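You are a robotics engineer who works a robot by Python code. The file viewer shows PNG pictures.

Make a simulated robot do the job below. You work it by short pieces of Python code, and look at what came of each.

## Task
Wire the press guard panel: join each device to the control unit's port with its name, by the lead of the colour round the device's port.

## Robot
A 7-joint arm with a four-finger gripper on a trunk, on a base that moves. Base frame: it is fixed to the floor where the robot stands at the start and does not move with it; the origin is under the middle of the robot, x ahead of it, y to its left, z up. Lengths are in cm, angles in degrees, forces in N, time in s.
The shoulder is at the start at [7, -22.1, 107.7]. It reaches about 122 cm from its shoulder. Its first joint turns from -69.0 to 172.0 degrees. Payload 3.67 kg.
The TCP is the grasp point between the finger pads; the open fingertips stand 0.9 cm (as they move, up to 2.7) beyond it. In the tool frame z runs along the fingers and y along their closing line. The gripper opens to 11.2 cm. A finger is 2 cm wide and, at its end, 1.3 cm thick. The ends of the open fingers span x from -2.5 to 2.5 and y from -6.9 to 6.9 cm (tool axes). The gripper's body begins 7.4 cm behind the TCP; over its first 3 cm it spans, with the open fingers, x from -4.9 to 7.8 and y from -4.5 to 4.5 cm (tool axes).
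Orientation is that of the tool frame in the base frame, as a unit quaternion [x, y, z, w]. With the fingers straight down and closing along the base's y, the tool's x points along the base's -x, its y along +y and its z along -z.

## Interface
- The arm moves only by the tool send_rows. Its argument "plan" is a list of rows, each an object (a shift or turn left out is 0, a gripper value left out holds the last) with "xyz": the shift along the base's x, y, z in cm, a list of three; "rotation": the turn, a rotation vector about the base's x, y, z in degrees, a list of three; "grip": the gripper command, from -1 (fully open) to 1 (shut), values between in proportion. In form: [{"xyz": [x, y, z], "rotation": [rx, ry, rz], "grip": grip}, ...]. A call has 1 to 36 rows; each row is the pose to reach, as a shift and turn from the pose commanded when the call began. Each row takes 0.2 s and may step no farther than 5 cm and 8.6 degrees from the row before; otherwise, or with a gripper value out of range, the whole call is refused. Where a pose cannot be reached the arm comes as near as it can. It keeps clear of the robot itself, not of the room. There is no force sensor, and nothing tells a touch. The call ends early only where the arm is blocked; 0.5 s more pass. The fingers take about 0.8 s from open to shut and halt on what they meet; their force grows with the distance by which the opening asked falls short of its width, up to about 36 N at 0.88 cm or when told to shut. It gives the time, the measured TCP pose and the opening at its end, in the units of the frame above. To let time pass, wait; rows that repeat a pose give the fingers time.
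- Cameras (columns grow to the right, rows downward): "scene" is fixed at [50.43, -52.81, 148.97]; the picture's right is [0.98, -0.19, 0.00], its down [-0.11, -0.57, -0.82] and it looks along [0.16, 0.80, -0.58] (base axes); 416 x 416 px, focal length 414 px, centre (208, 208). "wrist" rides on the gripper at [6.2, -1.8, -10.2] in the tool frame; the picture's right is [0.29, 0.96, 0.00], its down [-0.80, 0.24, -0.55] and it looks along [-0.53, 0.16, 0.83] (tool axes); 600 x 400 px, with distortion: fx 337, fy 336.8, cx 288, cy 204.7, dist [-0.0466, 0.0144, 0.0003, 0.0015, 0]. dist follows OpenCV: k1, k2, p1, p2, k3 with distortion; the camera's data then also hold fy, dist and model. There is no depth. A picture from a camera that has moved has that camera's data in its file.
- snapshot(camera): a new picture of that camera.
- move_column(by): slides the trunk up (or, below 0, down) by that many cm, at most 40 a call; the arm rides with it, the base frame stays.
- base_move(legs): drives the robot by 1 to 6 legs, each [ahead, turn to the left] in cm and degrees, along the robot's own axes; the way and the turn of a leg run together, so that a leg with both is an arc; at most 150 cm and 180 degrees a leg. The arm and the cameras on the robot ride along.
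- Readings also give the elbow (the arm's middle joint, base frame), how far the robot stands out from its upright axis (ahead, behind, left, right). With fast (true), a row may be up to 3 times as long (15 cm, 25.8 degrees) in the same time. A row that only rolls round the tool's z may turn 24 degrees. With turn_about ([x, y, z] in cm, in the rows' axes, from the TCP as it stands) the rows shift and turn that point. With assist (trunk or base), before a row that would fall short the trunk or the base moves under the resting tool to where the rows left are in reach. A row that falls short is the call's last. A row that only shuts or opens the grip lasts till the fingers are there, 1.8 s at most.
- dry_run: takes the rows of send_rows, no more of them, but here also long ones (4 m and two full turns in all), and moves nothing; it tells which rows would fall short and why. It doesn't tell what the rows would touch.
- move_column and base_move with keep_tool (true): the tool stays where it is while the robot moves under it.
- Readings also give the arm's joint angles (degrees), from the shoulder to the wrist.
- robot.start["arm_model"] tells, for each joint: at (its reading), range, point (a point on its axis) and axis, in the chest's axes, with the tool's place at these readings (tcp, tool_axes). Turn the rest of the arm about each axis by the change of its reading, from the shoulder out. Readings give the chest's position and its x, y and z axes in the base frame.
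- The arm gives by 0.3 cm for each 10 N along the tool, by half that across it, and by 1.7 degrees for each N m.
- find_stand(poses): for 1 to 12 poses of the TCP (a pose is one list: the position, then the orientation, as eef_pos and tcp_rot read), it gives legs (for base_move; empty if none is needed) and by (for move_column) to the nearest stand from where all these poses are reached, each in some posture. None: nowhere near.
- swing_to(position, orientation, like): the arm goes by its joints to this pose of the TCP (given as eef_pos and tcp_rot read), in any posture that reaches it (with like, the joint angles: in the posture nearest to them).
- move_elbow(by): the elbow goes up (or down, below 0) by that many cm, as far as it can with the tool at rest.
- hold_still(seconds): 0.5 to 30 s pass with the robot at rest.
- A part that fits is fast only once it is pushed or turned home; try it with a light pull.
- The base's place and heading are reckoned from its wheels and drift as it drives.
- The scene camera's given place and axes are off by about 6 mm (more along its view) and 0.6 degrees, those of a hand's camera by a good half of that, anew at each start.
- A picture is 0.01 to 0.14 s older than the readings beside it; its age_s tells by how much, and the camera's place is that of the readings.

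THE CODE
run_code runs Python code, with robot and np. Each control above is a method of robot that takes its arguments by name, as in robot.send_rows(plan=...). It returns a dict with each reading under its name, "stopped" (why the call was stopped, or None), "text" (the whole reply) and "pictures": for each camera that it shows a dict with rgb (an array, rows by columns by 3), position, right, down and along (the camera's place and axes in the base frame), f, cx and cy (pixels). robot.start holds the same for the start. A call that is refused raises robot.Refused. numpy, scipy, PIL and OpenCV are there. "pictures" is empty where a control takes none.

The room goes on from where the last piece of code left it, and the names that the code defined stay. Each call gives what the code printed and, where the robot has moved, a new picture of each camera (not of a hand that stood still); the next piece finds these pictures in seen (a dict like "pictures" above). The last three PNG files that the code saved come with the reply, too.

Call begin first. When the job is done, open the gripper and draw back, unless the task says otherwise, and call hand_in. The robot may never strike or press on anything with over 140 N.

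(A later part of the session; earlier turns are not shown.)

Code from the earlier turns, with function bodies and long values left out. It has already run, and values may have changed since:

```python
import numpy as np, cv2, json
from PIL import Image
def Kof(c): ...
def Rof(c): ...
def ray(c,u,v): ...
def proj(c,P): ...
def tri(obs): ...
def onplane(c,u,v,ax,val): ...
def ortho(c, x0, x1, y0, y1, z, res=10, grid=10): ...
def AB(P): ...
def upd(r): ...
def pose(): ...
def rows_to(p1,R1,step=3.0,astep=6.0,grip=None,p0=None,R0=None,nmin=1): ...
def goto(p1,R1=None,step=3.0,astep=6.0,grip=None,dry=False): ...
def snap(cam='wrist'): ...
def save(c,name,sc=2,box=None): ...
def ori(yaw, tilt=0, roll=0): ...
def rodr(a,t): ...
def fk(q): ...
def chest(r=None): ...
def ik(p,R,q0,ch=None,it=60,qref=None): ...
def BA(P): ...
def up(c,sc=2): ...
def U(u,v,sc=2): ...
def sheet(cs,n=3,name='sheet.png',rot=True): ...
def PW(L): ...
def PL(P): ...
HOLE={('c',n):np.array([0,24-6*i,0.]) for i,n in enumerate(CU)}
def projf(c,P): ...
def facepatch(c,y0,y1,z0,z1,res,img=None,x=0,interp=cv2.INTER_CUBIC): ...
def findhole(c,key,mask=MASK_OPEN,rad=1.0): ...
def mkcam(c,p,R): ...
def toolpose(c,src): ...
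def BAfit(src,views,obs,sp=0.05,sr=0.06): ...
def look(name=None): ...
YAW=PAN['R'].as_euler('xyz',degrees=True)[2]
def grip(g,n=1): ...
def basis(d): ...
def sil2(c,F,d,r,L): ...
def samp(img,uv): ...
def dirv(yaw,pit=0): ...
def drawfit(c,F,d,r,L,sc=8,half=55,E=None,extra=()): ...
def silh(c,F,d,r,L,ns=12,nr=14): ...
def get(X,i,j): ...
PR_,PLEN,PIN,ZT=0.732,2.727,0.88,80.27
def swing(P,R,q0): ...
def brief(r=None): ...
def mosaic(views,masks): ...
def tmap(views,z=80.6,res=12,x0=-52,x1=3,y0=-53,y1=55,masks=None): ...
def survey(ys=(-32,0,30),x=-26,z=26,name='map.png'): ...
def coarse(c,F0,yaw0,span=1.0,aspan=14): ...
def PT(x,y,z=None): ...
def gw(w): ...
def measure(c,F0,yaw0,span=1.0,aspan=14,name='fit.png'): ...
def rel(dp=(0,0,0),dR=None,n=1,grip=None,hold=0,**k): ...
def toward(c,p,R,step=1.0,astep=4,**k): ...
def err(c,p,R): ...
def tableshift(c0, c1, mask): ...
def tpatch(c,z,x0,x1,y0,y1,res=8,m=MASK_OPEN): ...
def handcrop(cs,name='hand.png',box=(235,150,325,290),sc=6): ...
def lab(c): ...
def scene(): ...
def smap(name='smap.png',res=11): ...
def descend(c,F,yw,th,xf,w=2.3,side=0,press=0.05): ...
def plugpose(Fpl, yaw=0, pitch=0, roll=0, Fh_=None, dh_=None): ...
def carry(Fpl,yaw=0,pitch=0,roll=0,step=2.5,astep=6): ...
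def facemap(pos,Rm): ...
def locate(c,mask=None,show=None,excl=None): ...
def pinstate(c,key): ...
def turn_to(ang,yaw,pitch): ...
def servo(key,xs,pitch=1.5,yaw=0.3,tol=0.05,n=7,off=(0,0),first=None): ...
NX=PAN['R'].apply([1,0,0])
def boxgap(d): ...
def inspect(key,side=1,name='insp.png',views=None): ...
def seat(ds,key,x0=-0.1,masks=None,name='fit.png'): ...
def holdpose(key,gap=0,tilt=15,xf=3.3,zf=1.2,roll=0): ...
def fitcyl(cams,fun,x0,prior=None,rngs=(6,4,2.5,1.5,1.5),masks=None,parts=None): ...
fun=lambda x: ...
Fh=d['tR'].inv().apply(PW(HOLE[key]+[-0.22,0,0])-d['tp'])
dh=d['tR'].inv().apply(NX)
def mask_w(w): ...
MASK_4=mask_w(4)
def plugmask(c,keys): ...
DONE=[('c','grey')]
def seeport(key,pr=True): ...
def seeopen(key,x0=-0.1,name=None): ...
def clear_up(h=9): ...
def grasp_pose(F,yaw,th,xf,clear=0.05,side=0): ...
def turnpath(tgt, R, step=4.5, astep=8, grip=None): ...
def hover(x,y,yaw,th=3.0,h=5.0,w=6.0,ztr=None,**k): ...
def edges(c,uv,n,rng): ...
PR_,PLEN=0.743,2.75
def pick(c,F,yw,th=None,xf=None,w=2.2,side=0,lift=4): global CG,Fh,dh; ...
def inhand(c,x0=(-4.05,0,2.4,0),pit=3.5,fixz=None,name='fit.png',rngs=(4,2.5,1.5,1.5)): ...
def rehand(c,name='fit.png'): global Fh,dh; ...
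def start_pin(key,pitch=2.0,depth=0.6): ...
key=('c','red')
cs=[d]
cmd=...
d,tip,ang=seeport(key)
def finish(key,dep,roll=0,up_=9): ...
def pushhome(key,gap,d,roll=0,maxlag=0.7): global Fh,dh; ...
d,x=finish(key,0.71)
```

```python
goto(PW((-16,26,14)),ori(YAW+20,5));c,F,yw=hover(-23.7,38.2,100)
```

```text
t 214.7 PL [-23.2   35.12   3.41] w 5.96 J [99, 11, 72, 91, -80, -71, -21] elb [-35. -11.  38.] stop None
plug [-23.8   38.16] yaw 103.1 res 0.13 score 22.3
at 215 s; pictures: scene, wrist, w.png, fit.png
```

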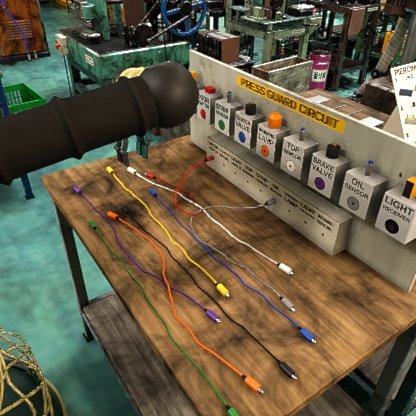

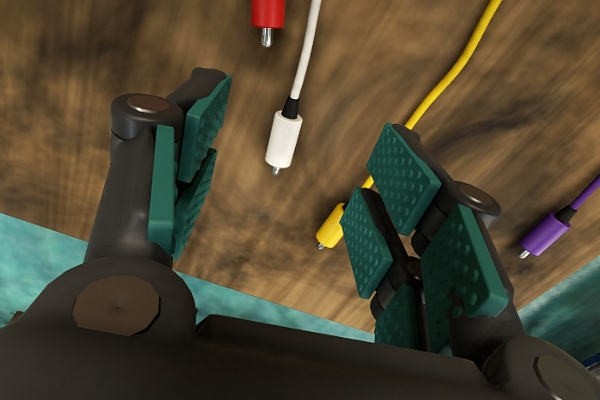

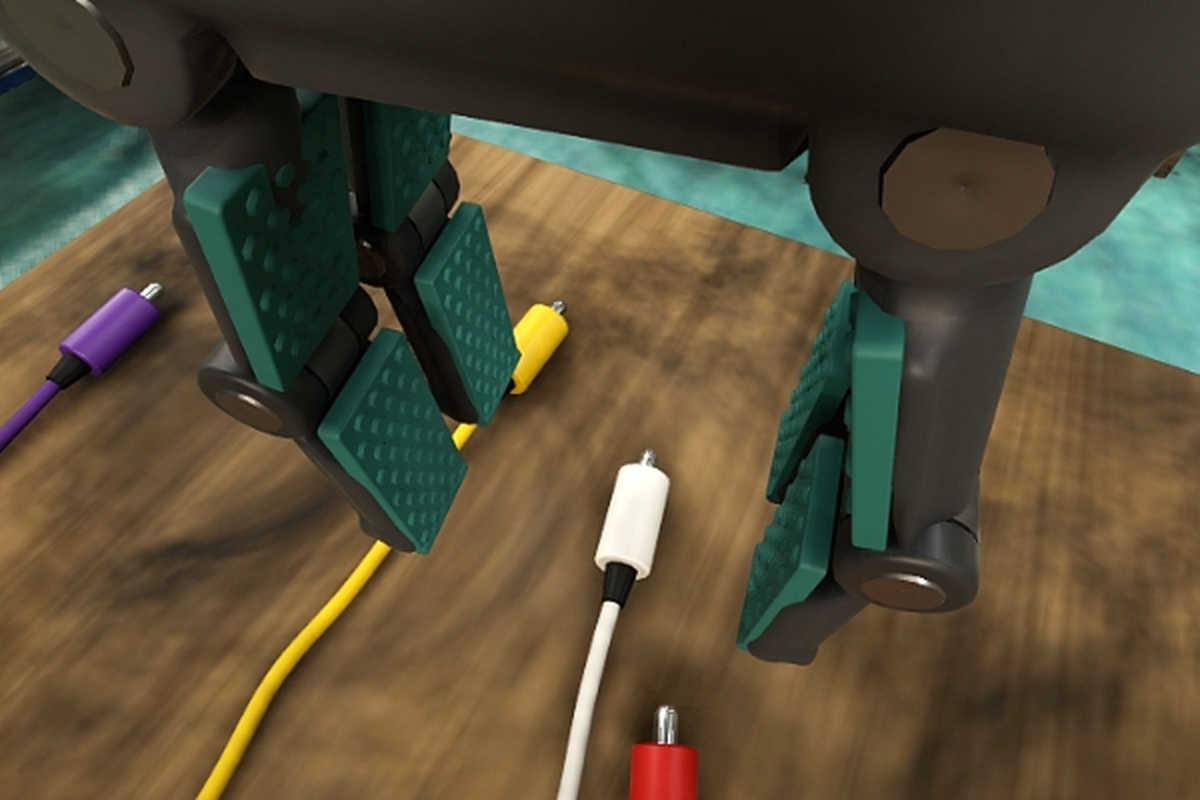

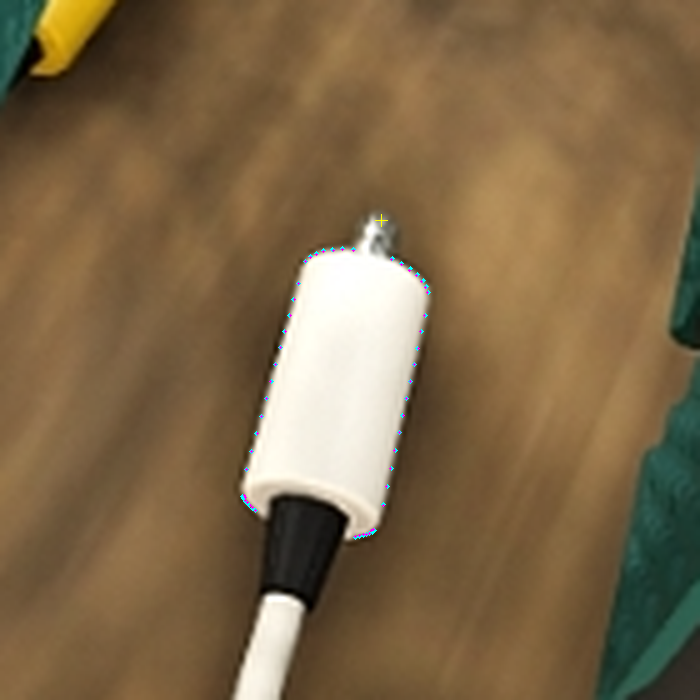

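```python
def foot(c,F,yw,xf=4.0,w=2.2,name='foot.png',R_=7,z=80.5,side=0):
    # top view round the plug with the fingers' footprints
    res=50;g=np.arange(-R_,R_,1/res);A,B=np.meshgrid(-g,-g,indexing='ij');d=dirv(yw);l=dirv(yw+90);C=np.array([F[0],F[1],z])-d*3
    P=C+A[...,None]*d+B[...,None]*l;uv=projf(c,P).astype(np.float32);im=cv2.remap(c['rgb'],uv[...,0],uv[...,1],cv2.INTER_CUBIC);im=(255*(im/255.)**.75).astype(np.uint8)
    for a0,a1 in((-2.5,-.5),(.5,2.5)):
        for sg in(1,-1):
            T=lambda a,b:(int((R_-b+side)*res),int((R_-(a+3-xf))*res))
            cv2.rectangle(im,T(a0,sg*w/2),T(a1,sg*(w/2+1.2)),(0,255,255),1)
    if name:Image.fromarray(im).save(name)
    return im
foot(c,F,yw)
def setdown(x,y,yaw,w=3.0,via=4):
    F=PT(x,y);th=np.degrees(np.arcsin(dh[2]));R=ori(YAW+yaw,th);p=F-R.apply(Fh)
    goto(p+[0,0,via],R,step=2);goto(p+[0,0,.6],R,step=1.5);c=look();toward(c,p+[0,0,0.05],R,step=.4,hold=1)
    grip(gw(w));rel((0,0,2),n=2);rel((0,0,3),n=2,grip=gw(6),hold=2);c=look();up(c).save('w.png')
    F,yw=measure(c,F,YAW+yaw,span=1.2,aspan=21);return c,F,yw
def grab(c,F,yw,xf=1.5,w=2.2,side=0,lift=2,clear=0.15):
    global Fh,dh
    p,R,zf=grasp_pose(F,yw,0,xf,clear=clear,side=side)
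    toward(c,p+[0,0,1.8],R,grip=gw(w),hold=3);c=look()
    toward(c,p+[0,0,1.5],R,hold=1);c=look();toward(c,p,R,step=.4,hold=1);c=look();print('down',*err(c,p,R))
    grip(1);c=look();e=err(c,p,R);print('closed w',c['w'],*e)
    Fh=np.array([-xf,0,zf+e[0][2]]);dh=np.array([-1.,0,0]);rel((0,0,lift),n=2);c=look();return c
c=grab(c,F,yw,xf=1.5);c,F,yw=setdown(-26,39,104,via=2);foot(c,F,yw,name='foot2.png');
```

```text
down [ 0.04  0.04 -0.  ] [ 0.25 -0.12 -0.12]
closed w 1.47 [-0.07  0.02  0.04] [ 0.23 -0.15 -0.1 ]
plug [-26.2   38.99] yaw 106.7 res 0.1 score 23.4
at 224 s; pictures: scene, wrist, w.png, fit.png, foot2.png
```

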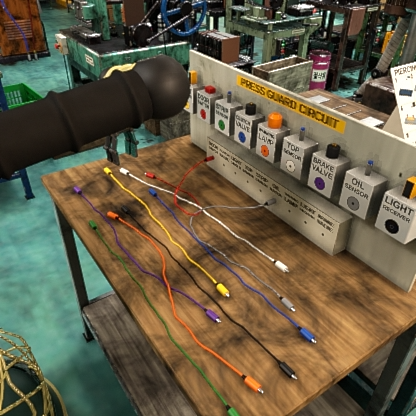

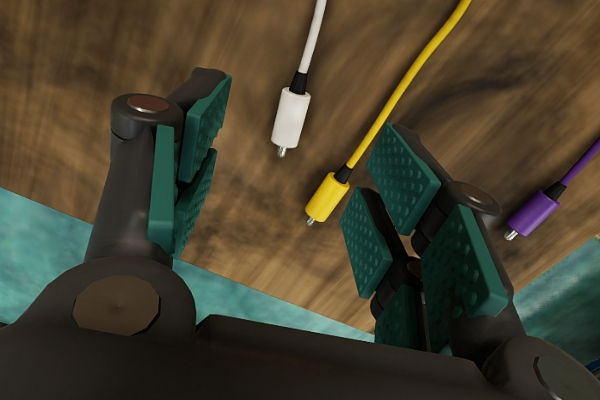

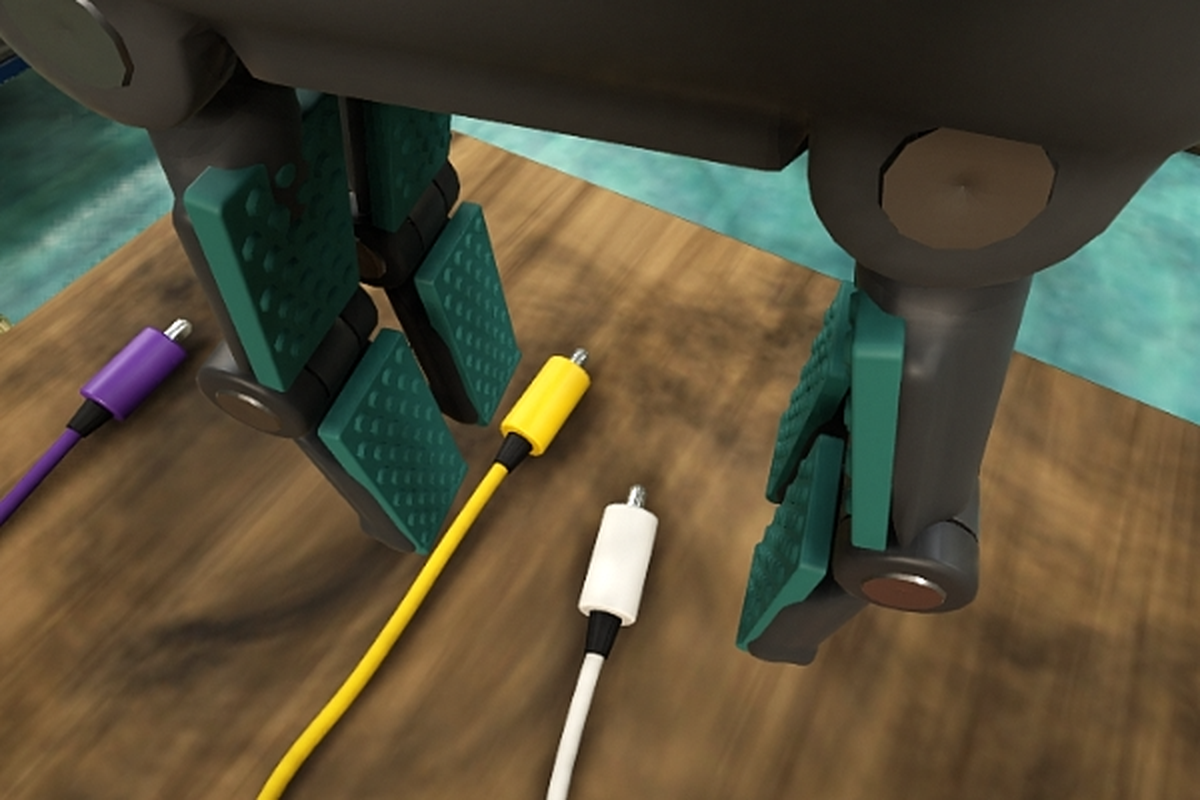

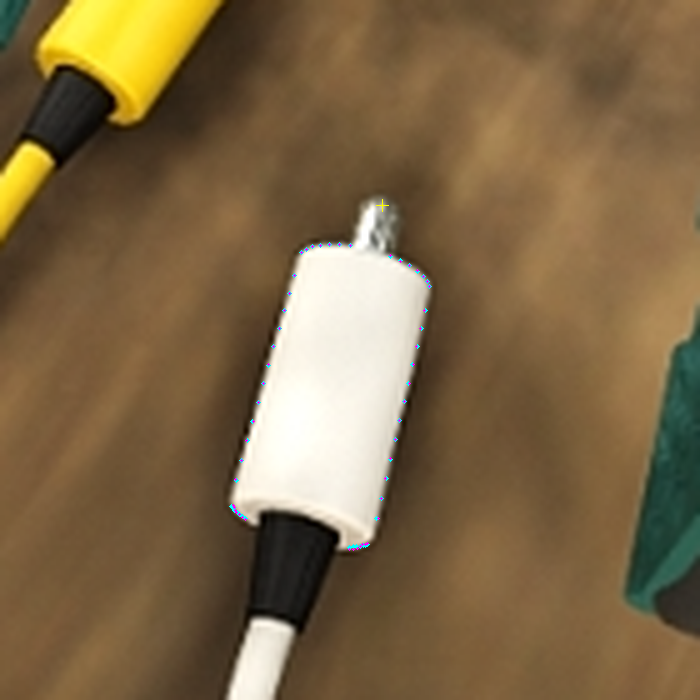

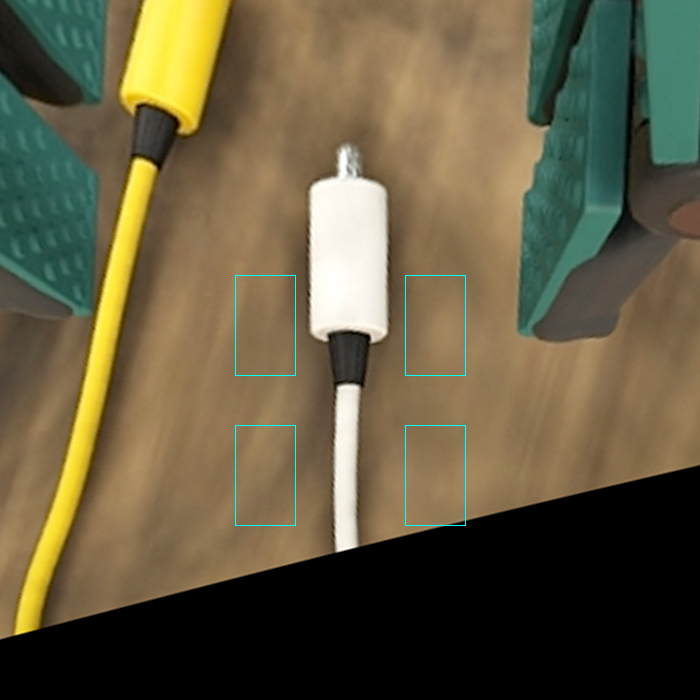

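```python
c=pick(c,F,yw)
carry((-22,34,7),80);carry((-16,24,12),35);carry((-10,14,11),5);save(scene(),'s1.png',2.5)
carry((-7,7,6),0);carry((-3,6,0),0,1.5);brief();smap()
```

```text
above [0.21 0.13 0.33] [0.11 0.17 0.12]
down [-0.13 -0.08  0.01] [0.11 0.1  0.08]
closed w 1.52 [-0.13 -0.11 -0.02] [ 0.16 -0.04  0.13]
w 1.52
in hand [-4.    0.03  2.24] yaw 0.1 res 0.18 tip [-4.88  0.03  2.29]
t 237.6 PL [-7.03  5.95  2.02] w 1.52 J [103, 29, 60, 84, -79, -66, 53] elb [-40. -27.  40.] stop None
at 238 s; pictures: scene, wrist, hand.png, s1.png, smap.png
```

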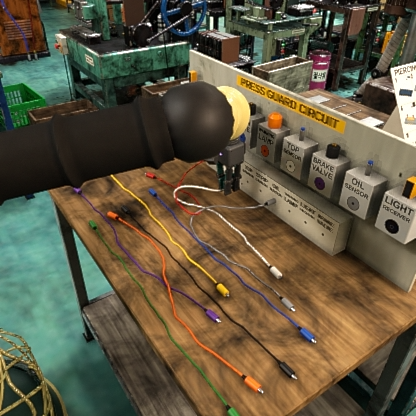

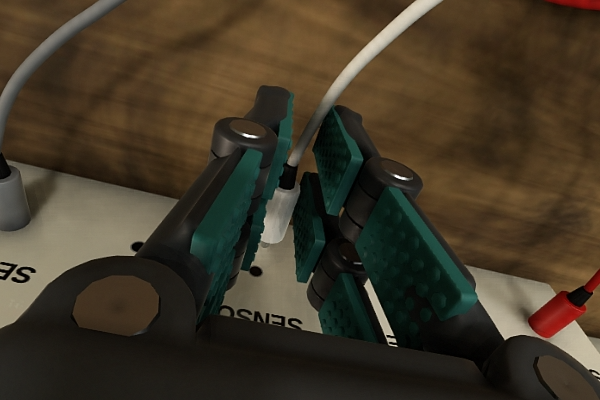

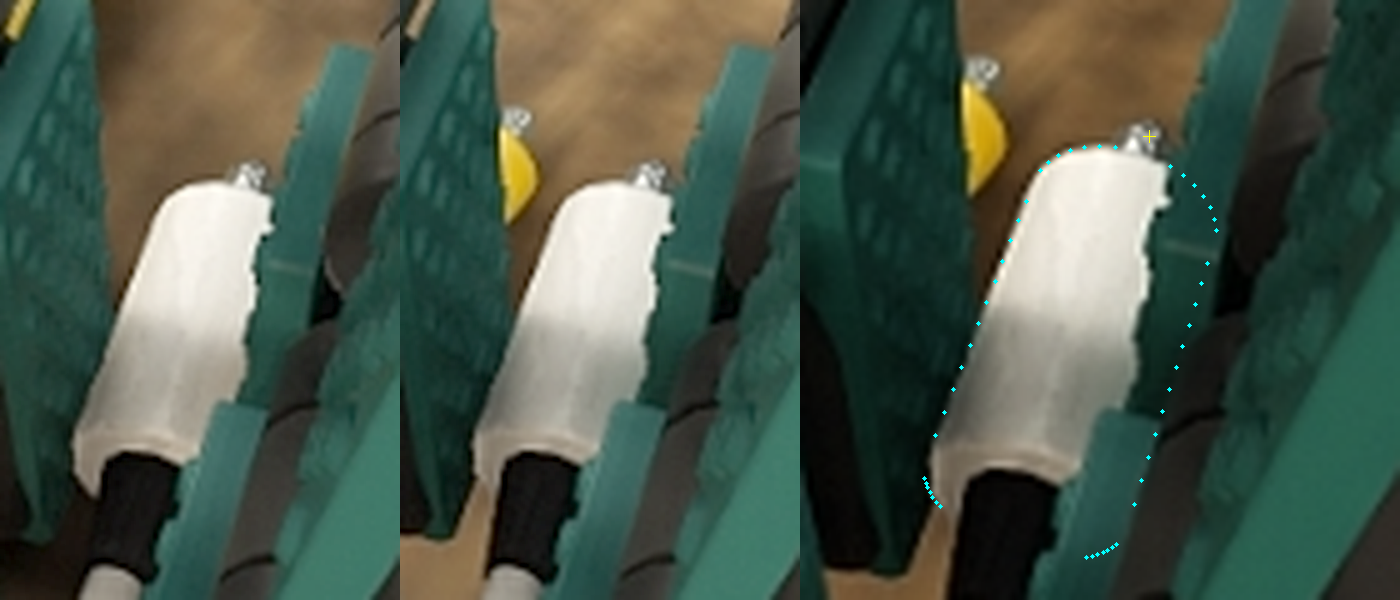

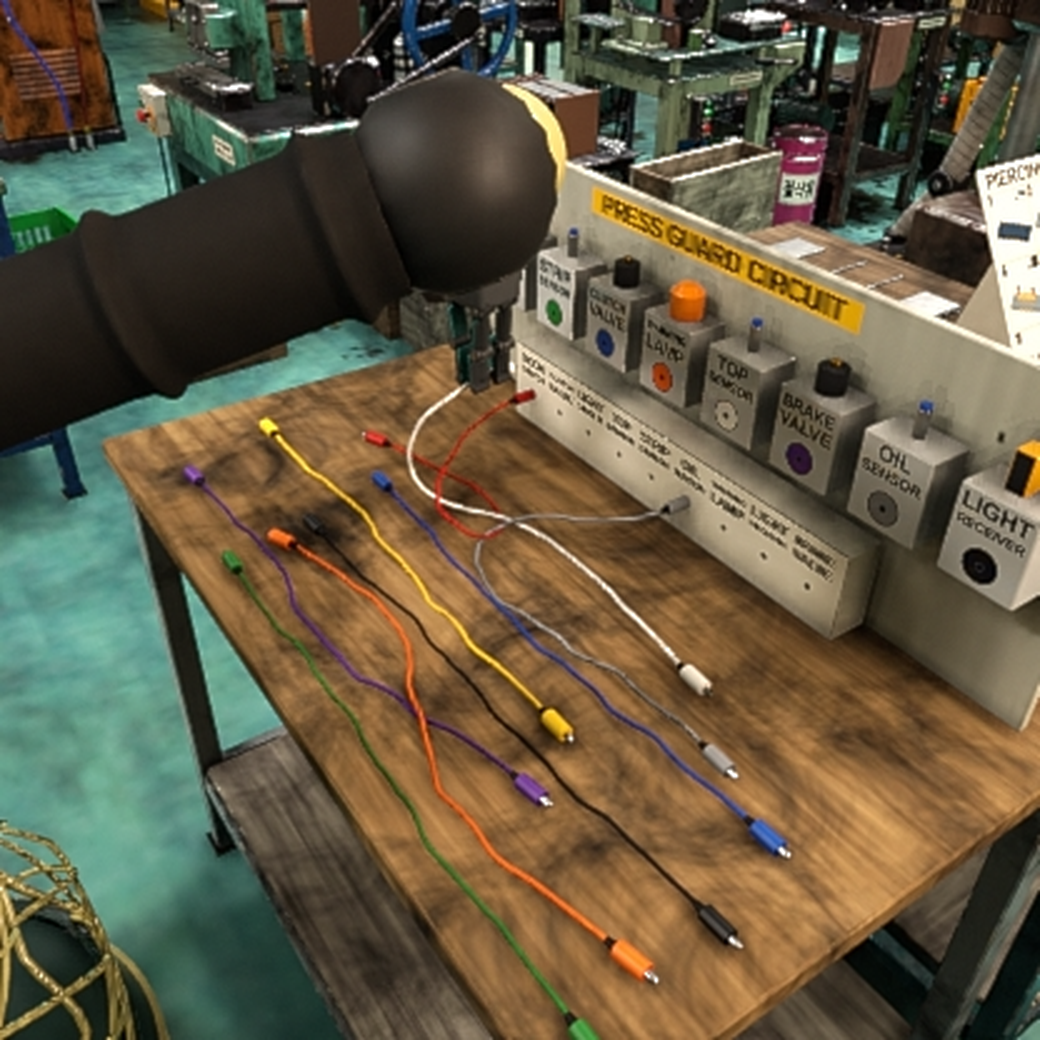

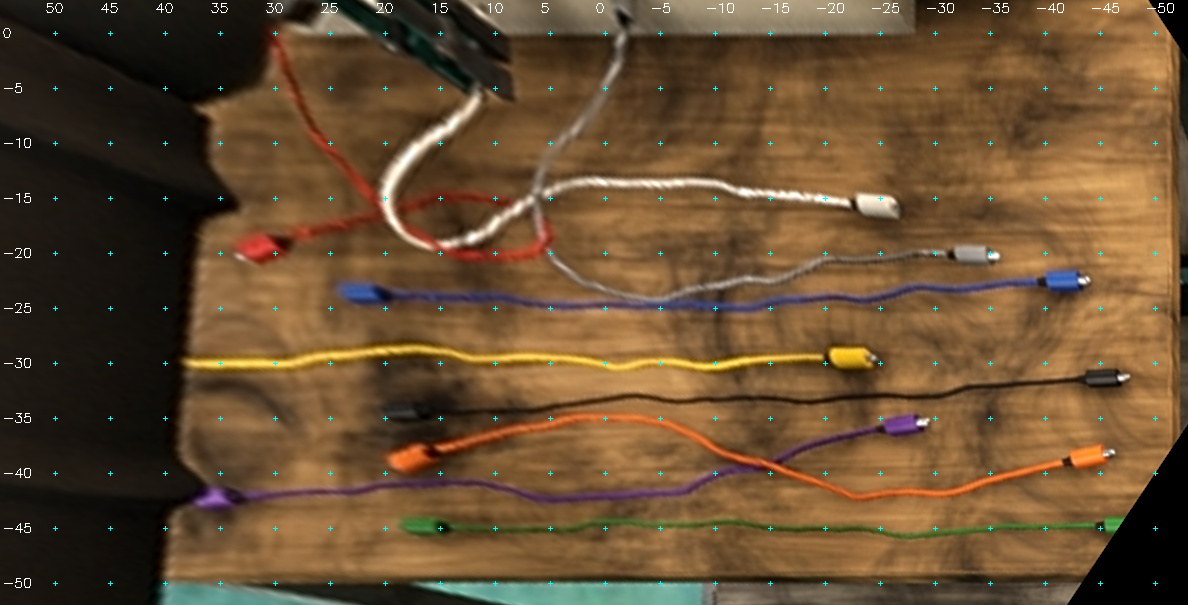

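```python
def start_pin(key,pitch=2.0,depth=0.56,show=True):
    c=look();rehand(c,None)
    d,tip,ang=servo(key,-0.3,pitch=pitch,yaw=0,tol=0.06,n=9);cs=[d];cmd=tip[0];f0=Fh.copy()
    if np.hypot(*tip[1:])>0.1:print('not lined up');return False,0
    for stp in(0.2-tip[0],0.3,0.2,0.13,0.12,0.12,0.1,0.1):
        rel(NX*stp,n=2,hold=1);cmd+=stp;d,tip,ang=seeport(key,False);cs.append(d);print('  cmd',round(cmd,2),'tip',tip,ang.round(1))
        if tip[0]>depth or cmd-tip[0]>0.62 or (cmd-tip[0]>0.3 and tip[0]<0.15):break
    print('box',boxgap(d));rel(-NX*max(0,cmd-tip[0]-0.08),hold=1)
    F1,_=inhand(d,x0=(*Fh,0),pit=np.degrees(np.arcsin(dh[2])),fixz=Fh[2],name=None);dep=tip[0]-(F1[0]-f0[0]);print('depth',round(dep,2))
    if show:handcrop(cs,box=(240,170,300,280),sc=4)
    return dep>0.5,dep
key=('c','white');ok,dep=start_pin(key)
if ok:d,x=finish(key,dep);clear_up();brief()
```

```text
in hand [-4.01  0.03  2.24] yaw 0.0 res 0.27 tip [-4.89  0.03  2.29]
tip [-2.1  -0.02  0.07] yaw/pitch [-0.3  1.4] ncc 0.96 corr [-0.12  0.01 -0.06] sd 0.014 w 1.52
tip [-0.32 -0.05 -0.05] yaw/pitch [0.1 1.9] ncc 0.96 corr [-0.09 -0.1  -0.01] sd 0.009 w 1.52
tip [-0.24  0.    0.02] yaw/pitch [0.1 1.9] ncc 0.96 corr [-0.2  -0.05  0.07] sd 0.009 w 1.52
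  cmd 0.2 tip [ 0.13 -0.02 -0.  ] [0.2 1.7]
  cmd 0.5 tip [ 0.32 -0.01 -0.01] [0.1 1.7]
  cmd 0.7 tip [ 0.42 -0.01 -0.  ] [0.3 1.5]
  cmd 0.83 tip [ 0.52 -0.01 -0.  ] [0.2 1.5]
  cmd 0.95 tip [ 0.71 -0.01  0.  ] [0.2 1.5]
box 0.15
in hand [-4.    0.03  2.24] yaw 0.0 res 0.17 tip [-4.88  0.03  2.29]
depth 0.7
seat ('c', 'white') gap 0.208 yaw,pitch [0.7 0.2] yz [-0.02 -0.  ] res 0.1
held [-3.27  0.05  1.27] w 1.44
  cmd 1.18 tip [0.83 0.02 0.01]
  cmd 1.31 tip [0.84 0.03 0.01]
light pull gave -0.002
seat ('c', 'white') gap 0.029 yaw,pitch [-0.3  0.8] yz [-0.01 -0.  ] res 0.13
t 255.1 PL [-6.84  6.19  9.67] w 3.99 J [111, 32, 59, 92, -86, -63, 60] elb [-42. -29.  46.] stop None
at 255 s; pictures: scene, wrist, hand.png, seat.png
```

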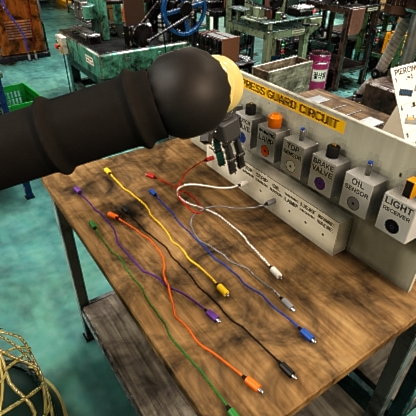

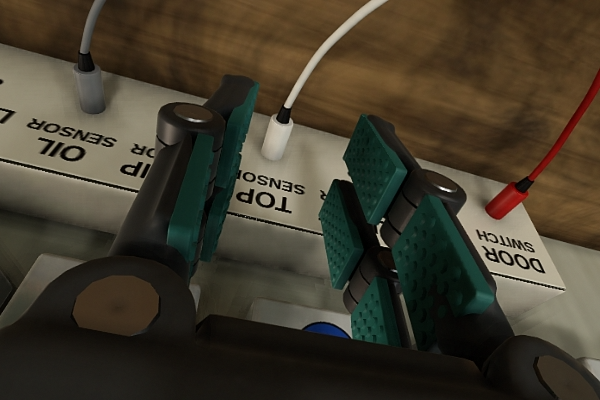

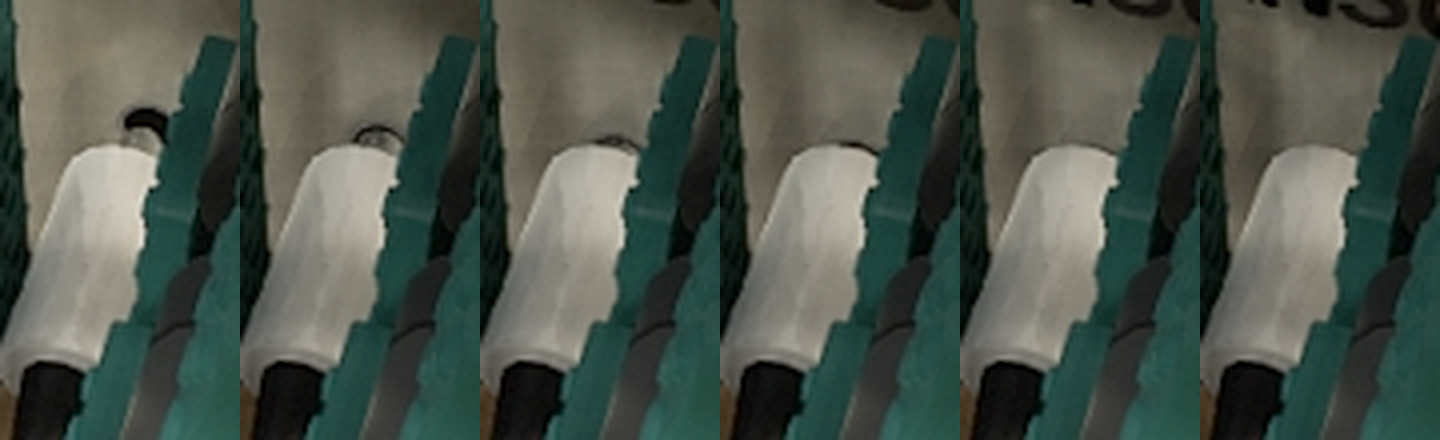

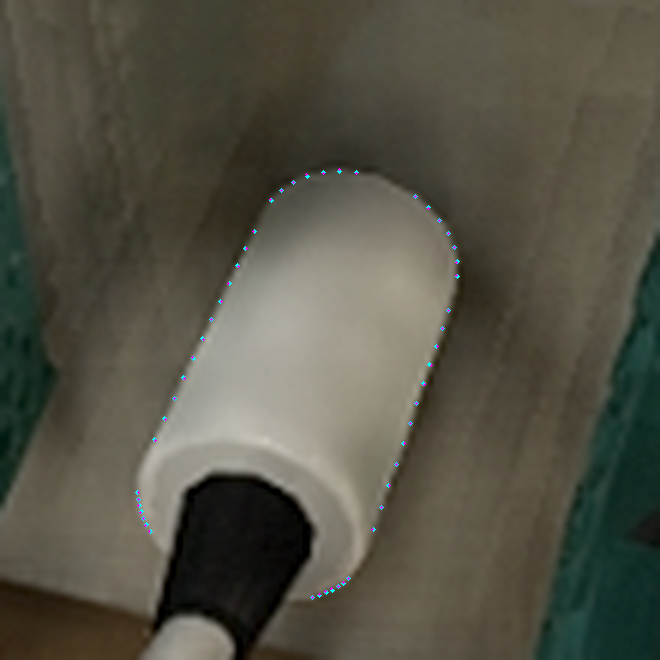

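```python
def hover(x,y,yaw,th=3.0,h=5.0,w=6.0,ztr=None,back=4.3,**k):
    F=PT(x,y);p,R,zf=grasp_pose(F,YAW+yaw,th,back)
    pc,_=pose();tgt=p+[0,0,h]
    if np.linalg.norm(pc[:2]-tgt[:2])>6:
        turnpath(np.array([tgt[0],tgt[1],ztr or max(tgt[2]+6,min(pc[2],tgt[2]+14))]),R,grip=gw(w))
    r=goto(tgt,R,grip=gw(w));brief();c=look()
    F,yw=measure(c,F,YAW+yaw,name=None,**k);report(c,F,yw);return c,F,yw
def report(c,F,yw,name='hover.png'):
    a=drawfit(c,F,dirv(yw),PR_,PLEN,sc=7,half=50,extra=[F+dirv(yw)*PIN]);b=foot(c,F,yw,name=None);Image.fromarray(np.hstack([a,b])).save(name)
goto(PW((-18,0,14)),ori(YAW,0));c,F,yw=hover(-22.6,-43.4,-88)
```

```text
t 261.5 PL [-22.77 -39.04   3.52] w 5.95 J [122, 70, 43, 98, -84, -74, 112] elb [-67. -53.  40.] stop None
plug [-22.7  -43.21] yaw -88.8 res 0.09 score 18.0
at 262 s; pictures: scene, wrist, hover.png
```

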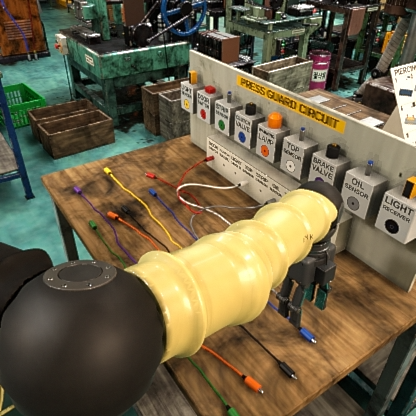

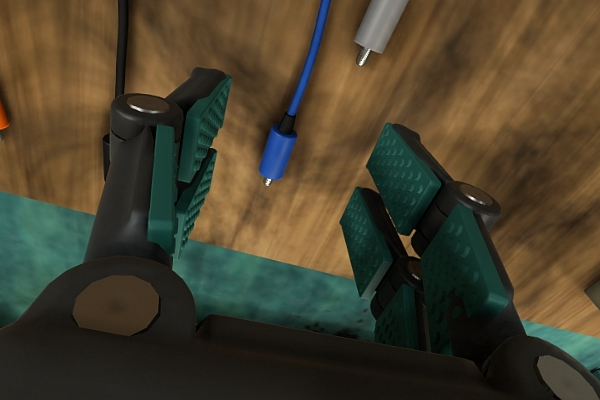

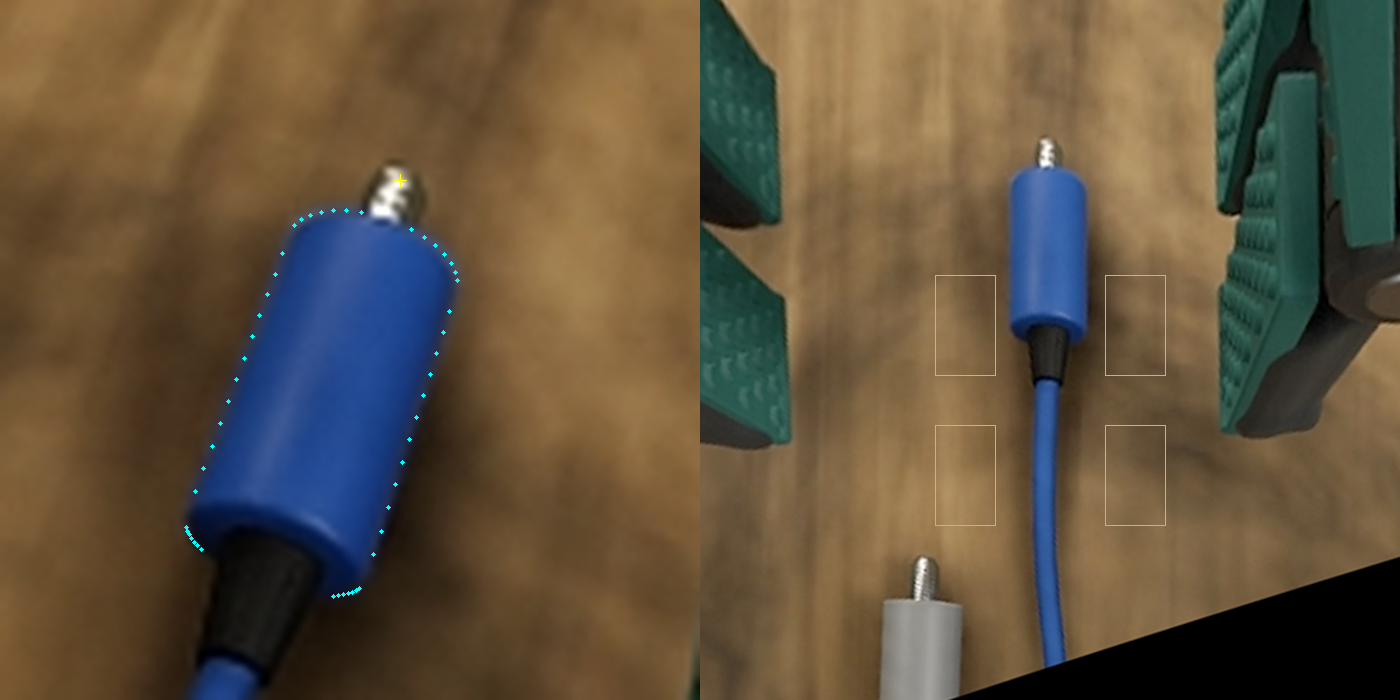

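```python
c=pick(c,F,yw)
carry((-19,-36,12),-70);carry((-11,-20,20),-35);carry((-7,-3,19),-5);save(scene(),'s1.png',2.5)
carry((-6,14,13),0);carry((-4,18,6),0);carry((-2.5,18,0),0,2);brief();smap()
```

```text
above [-0.   -0.01  0.44] [ 0.14 -0.22 -0.1 ]
down [0.06 0.05 0.05] [ 0.1   0.47 -0.07]
closed w 1.47 [-0.03 -0.01  0.  ] [ 0.23  0.44 -0.13]
w 1.47
in hand [-4.11  0.03  2.24] yaw 0.0 res 0.2 tip [-4.99  0.03  2.29]
t 277.7 PL [-6.8  17.83  1.84] w 1.48 J [103, 18, 61, 79, -76, -66, 58] elb [-37. -18.  41.] stop None
at 278 s; pictures: scene, wrist, hand.png, s1.png, smap.png
```

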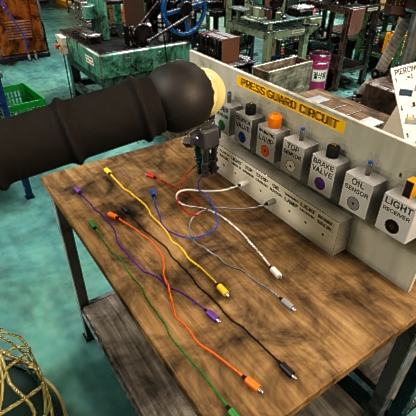

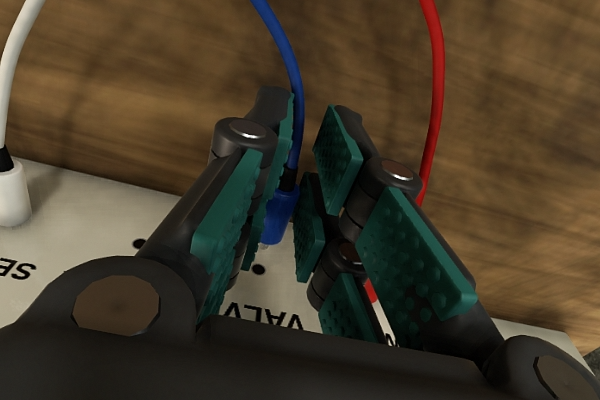

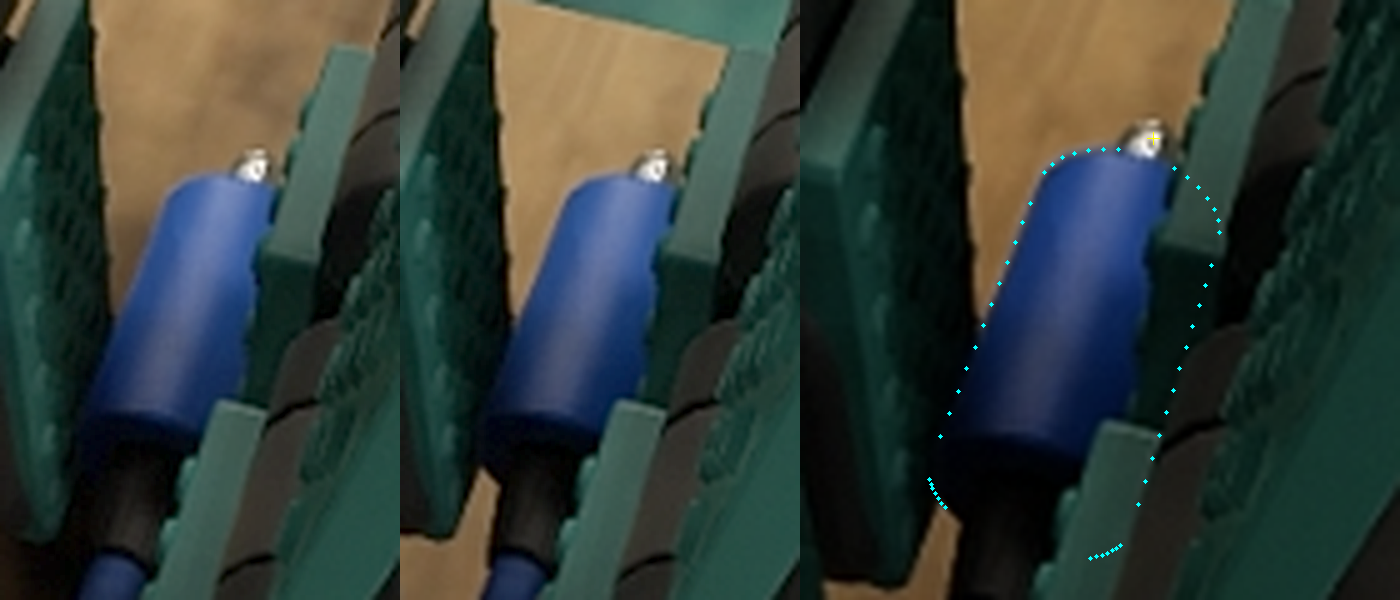

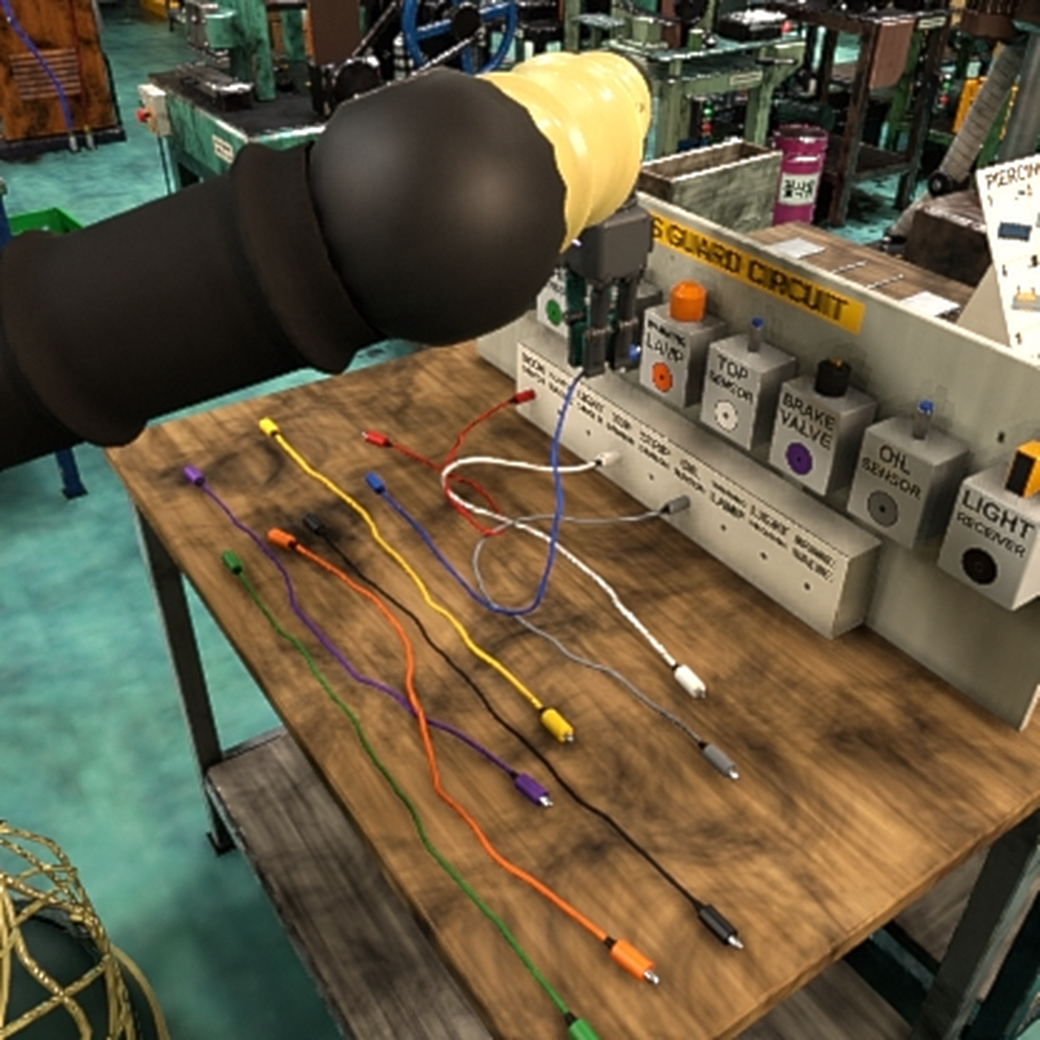

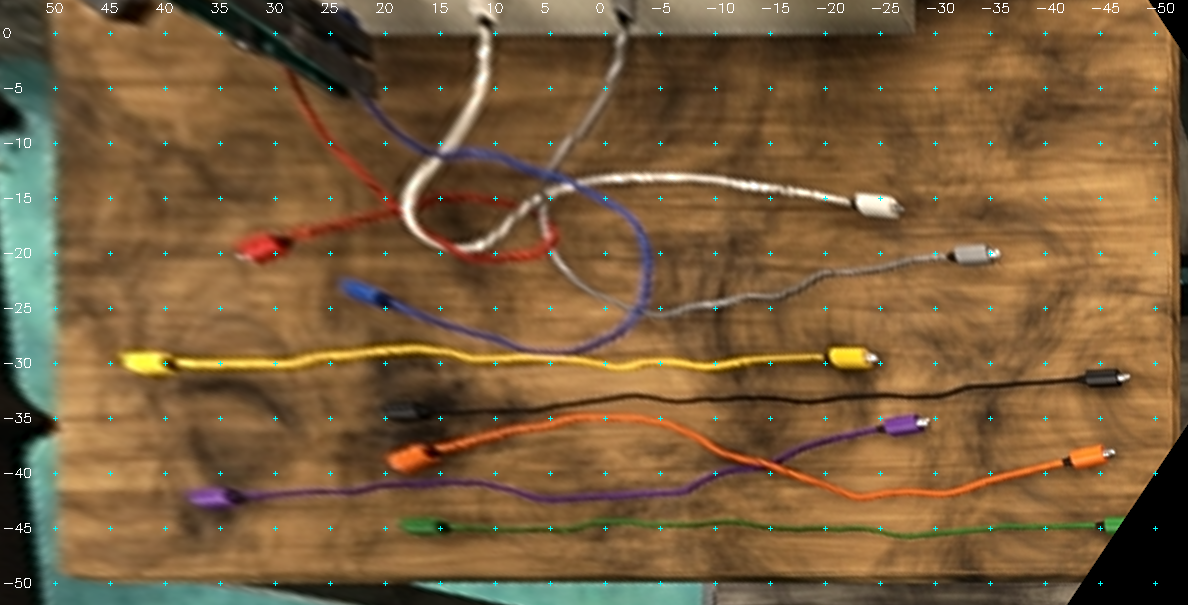

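```python
key=('c','blue');ok,dep=start_pin(key)
if ok:
    d,x=finish(key,dep);clear_up();brief()
    goto(PW((-18,8,14)),ori(YAW,0));c,F,yw=hover(-29.6,-23.8,-90)
```

```text
in hand [-4.1   0.03  2.24] yaw 0.0 res 0.38 tip [-4.98  0.03  2.29]
tip [-1.74 -0.17  0.03] yaw/pitch [-0.1  2.1] ncc 0.96 corr [-0.07 -0.05  0.02] sd 0.015 w 1.48
tip [-0.29  0.02 -0.01] yaw/pitch [-0.1  2. ] ncc 0.96 corr [-0.07 -0.07  0.01] sd 0.011 w 1.48
  cmd 0.2 tip [ 0.06 -0.    0.04] [-0.   1.9]
  cmd 0.5 tip [ 0.3  -0.    0.04] [0.1 1.7]
  cmd 0.7 tip [ 0.45 -0.    0.04] [-0.   1.7]
  cmd 0.83 tip [ 0.45 -0.    0.05] [-0.1  1.6]
  cmd 0.95 tip [ 0.49 -0.    0.05] [0.  1.4]
  cmd 1.07 tip [ 0.77 -0.    0.05] [-0.1  1.6]
box 0.11
in hand [-4.07  0.03  2.24] yaw 0.0 res 0.57 tip [-4.95  0.03  2.29]
depth 0.75
seat ('c', 'blue') gap 0.161 yaw,pitch [ 0.3 -1.9] yz [-0.01 -0.01] res 0.12
held [-3.34  0.03  1.15] w 1.46
  cmd 1.18 tip [ 0.85  0.   -0.  ]
  cmd 1.31 tip [0.84 0.   0.  ]
light pull gave 0.003
seat ('c', 'blue') gap -0.0 yaw,pitch [ 0.3 -1.9] yz [-0.01 -0.03] res 0.17
t 295.4 PL [-6.81 17.92  9.86] w 3.97 J [110, 20, 60, 87, -83, -62, 65] elb [-39. -19.  47.] stop None
t 301.1 PL [-29.48 -19.32   3.37] w 5.94 J [125, 60, 40, 117, -85, -68, 140] elb [-61. -49.  45.] stop None
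plug [-29.67 -23.93] yaw -90.4 res 0.12 score 16.9
at 301 s; pictures: scene, wrist, hand.png, seat.png, hover.png
```

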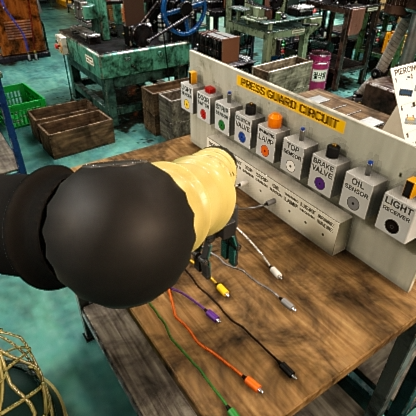

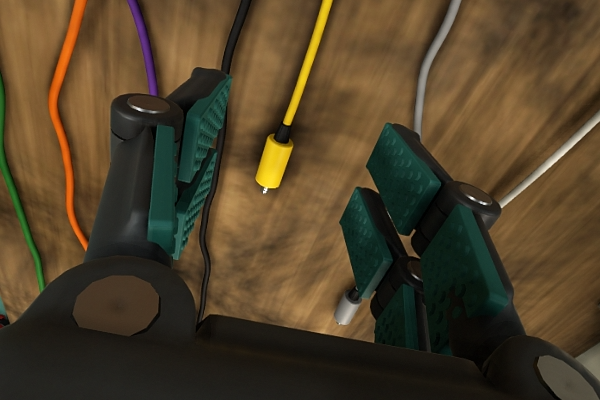

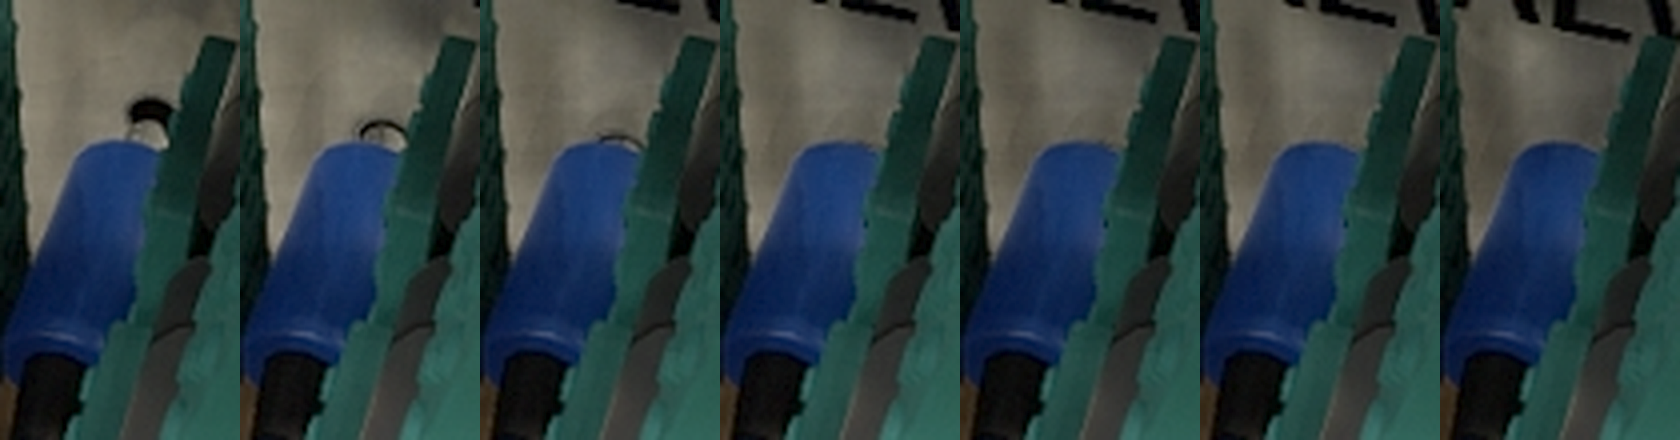

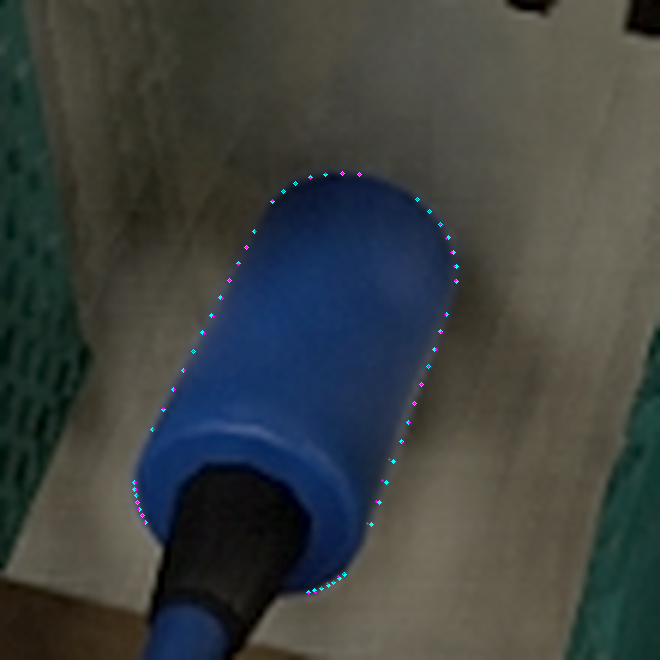

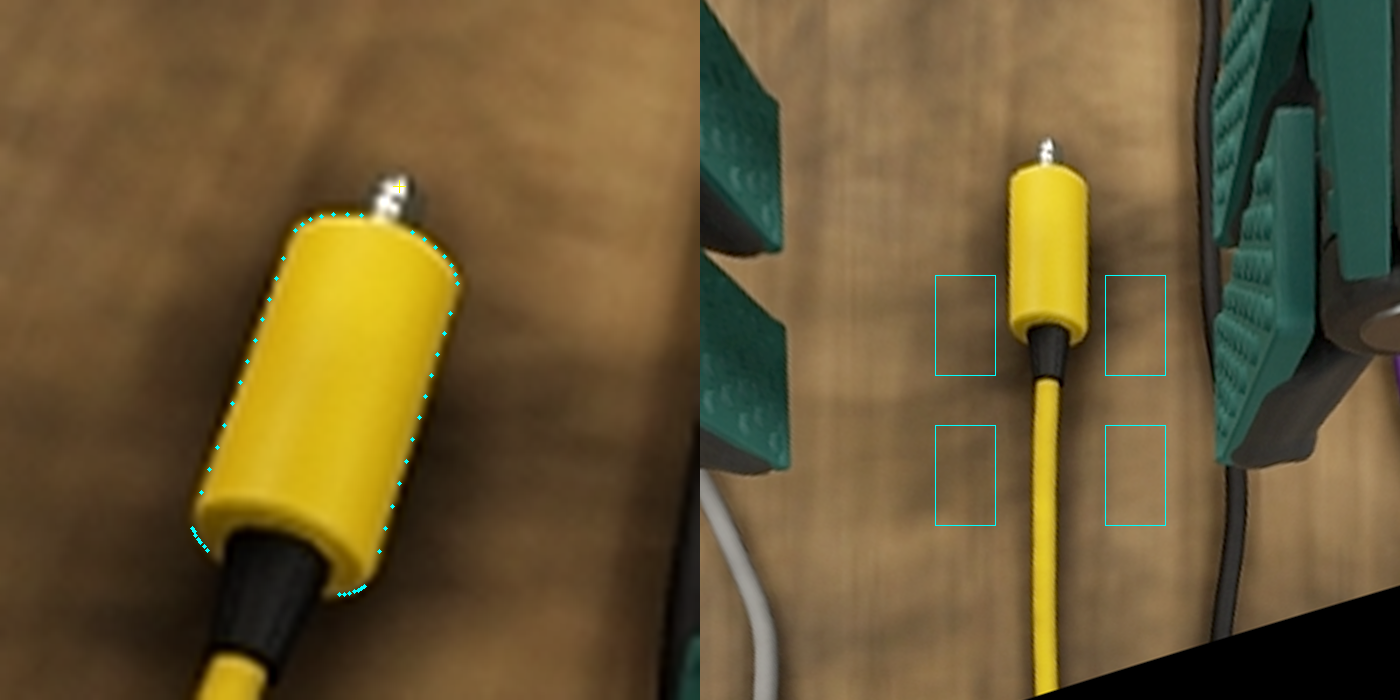

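```python
c=pick(c,F,yw)
carry((-25,-19,10),-70);carry((-15,-7,16),-35);carry((-8,5,14),-5)
carry((-4,12,9),0);carry((-2.2,12,4),0,2);c=look();up(c,1.5).save('w.png');carry((-2.0,12,0),0,2,step=1.5);brief();smap()
```

```text
above [0.07 0.19 0.41] [-0.11  0.02 -0.36]
down [ 0.03 -0.09  0.01] [-0.01  0.04  0.19]
closed w 1.47 [-0.04 -0.1  -0.03] [-0.11 -0.12  0.25]
w 1.47
in hand [-3.94  0.03  2.24] yaw 0.0 res 0.11 tip [-4.82  0.03  2.29]
t 316.3 PL [-6.39 12.02  1.77] w 1.52 J [104, 23, 59, 81, -76, -64, 55] elb [-38. -22.  41.] stop None
at 316 s; pictures: scene, wrist, hand.png, w.png, smap.png
```

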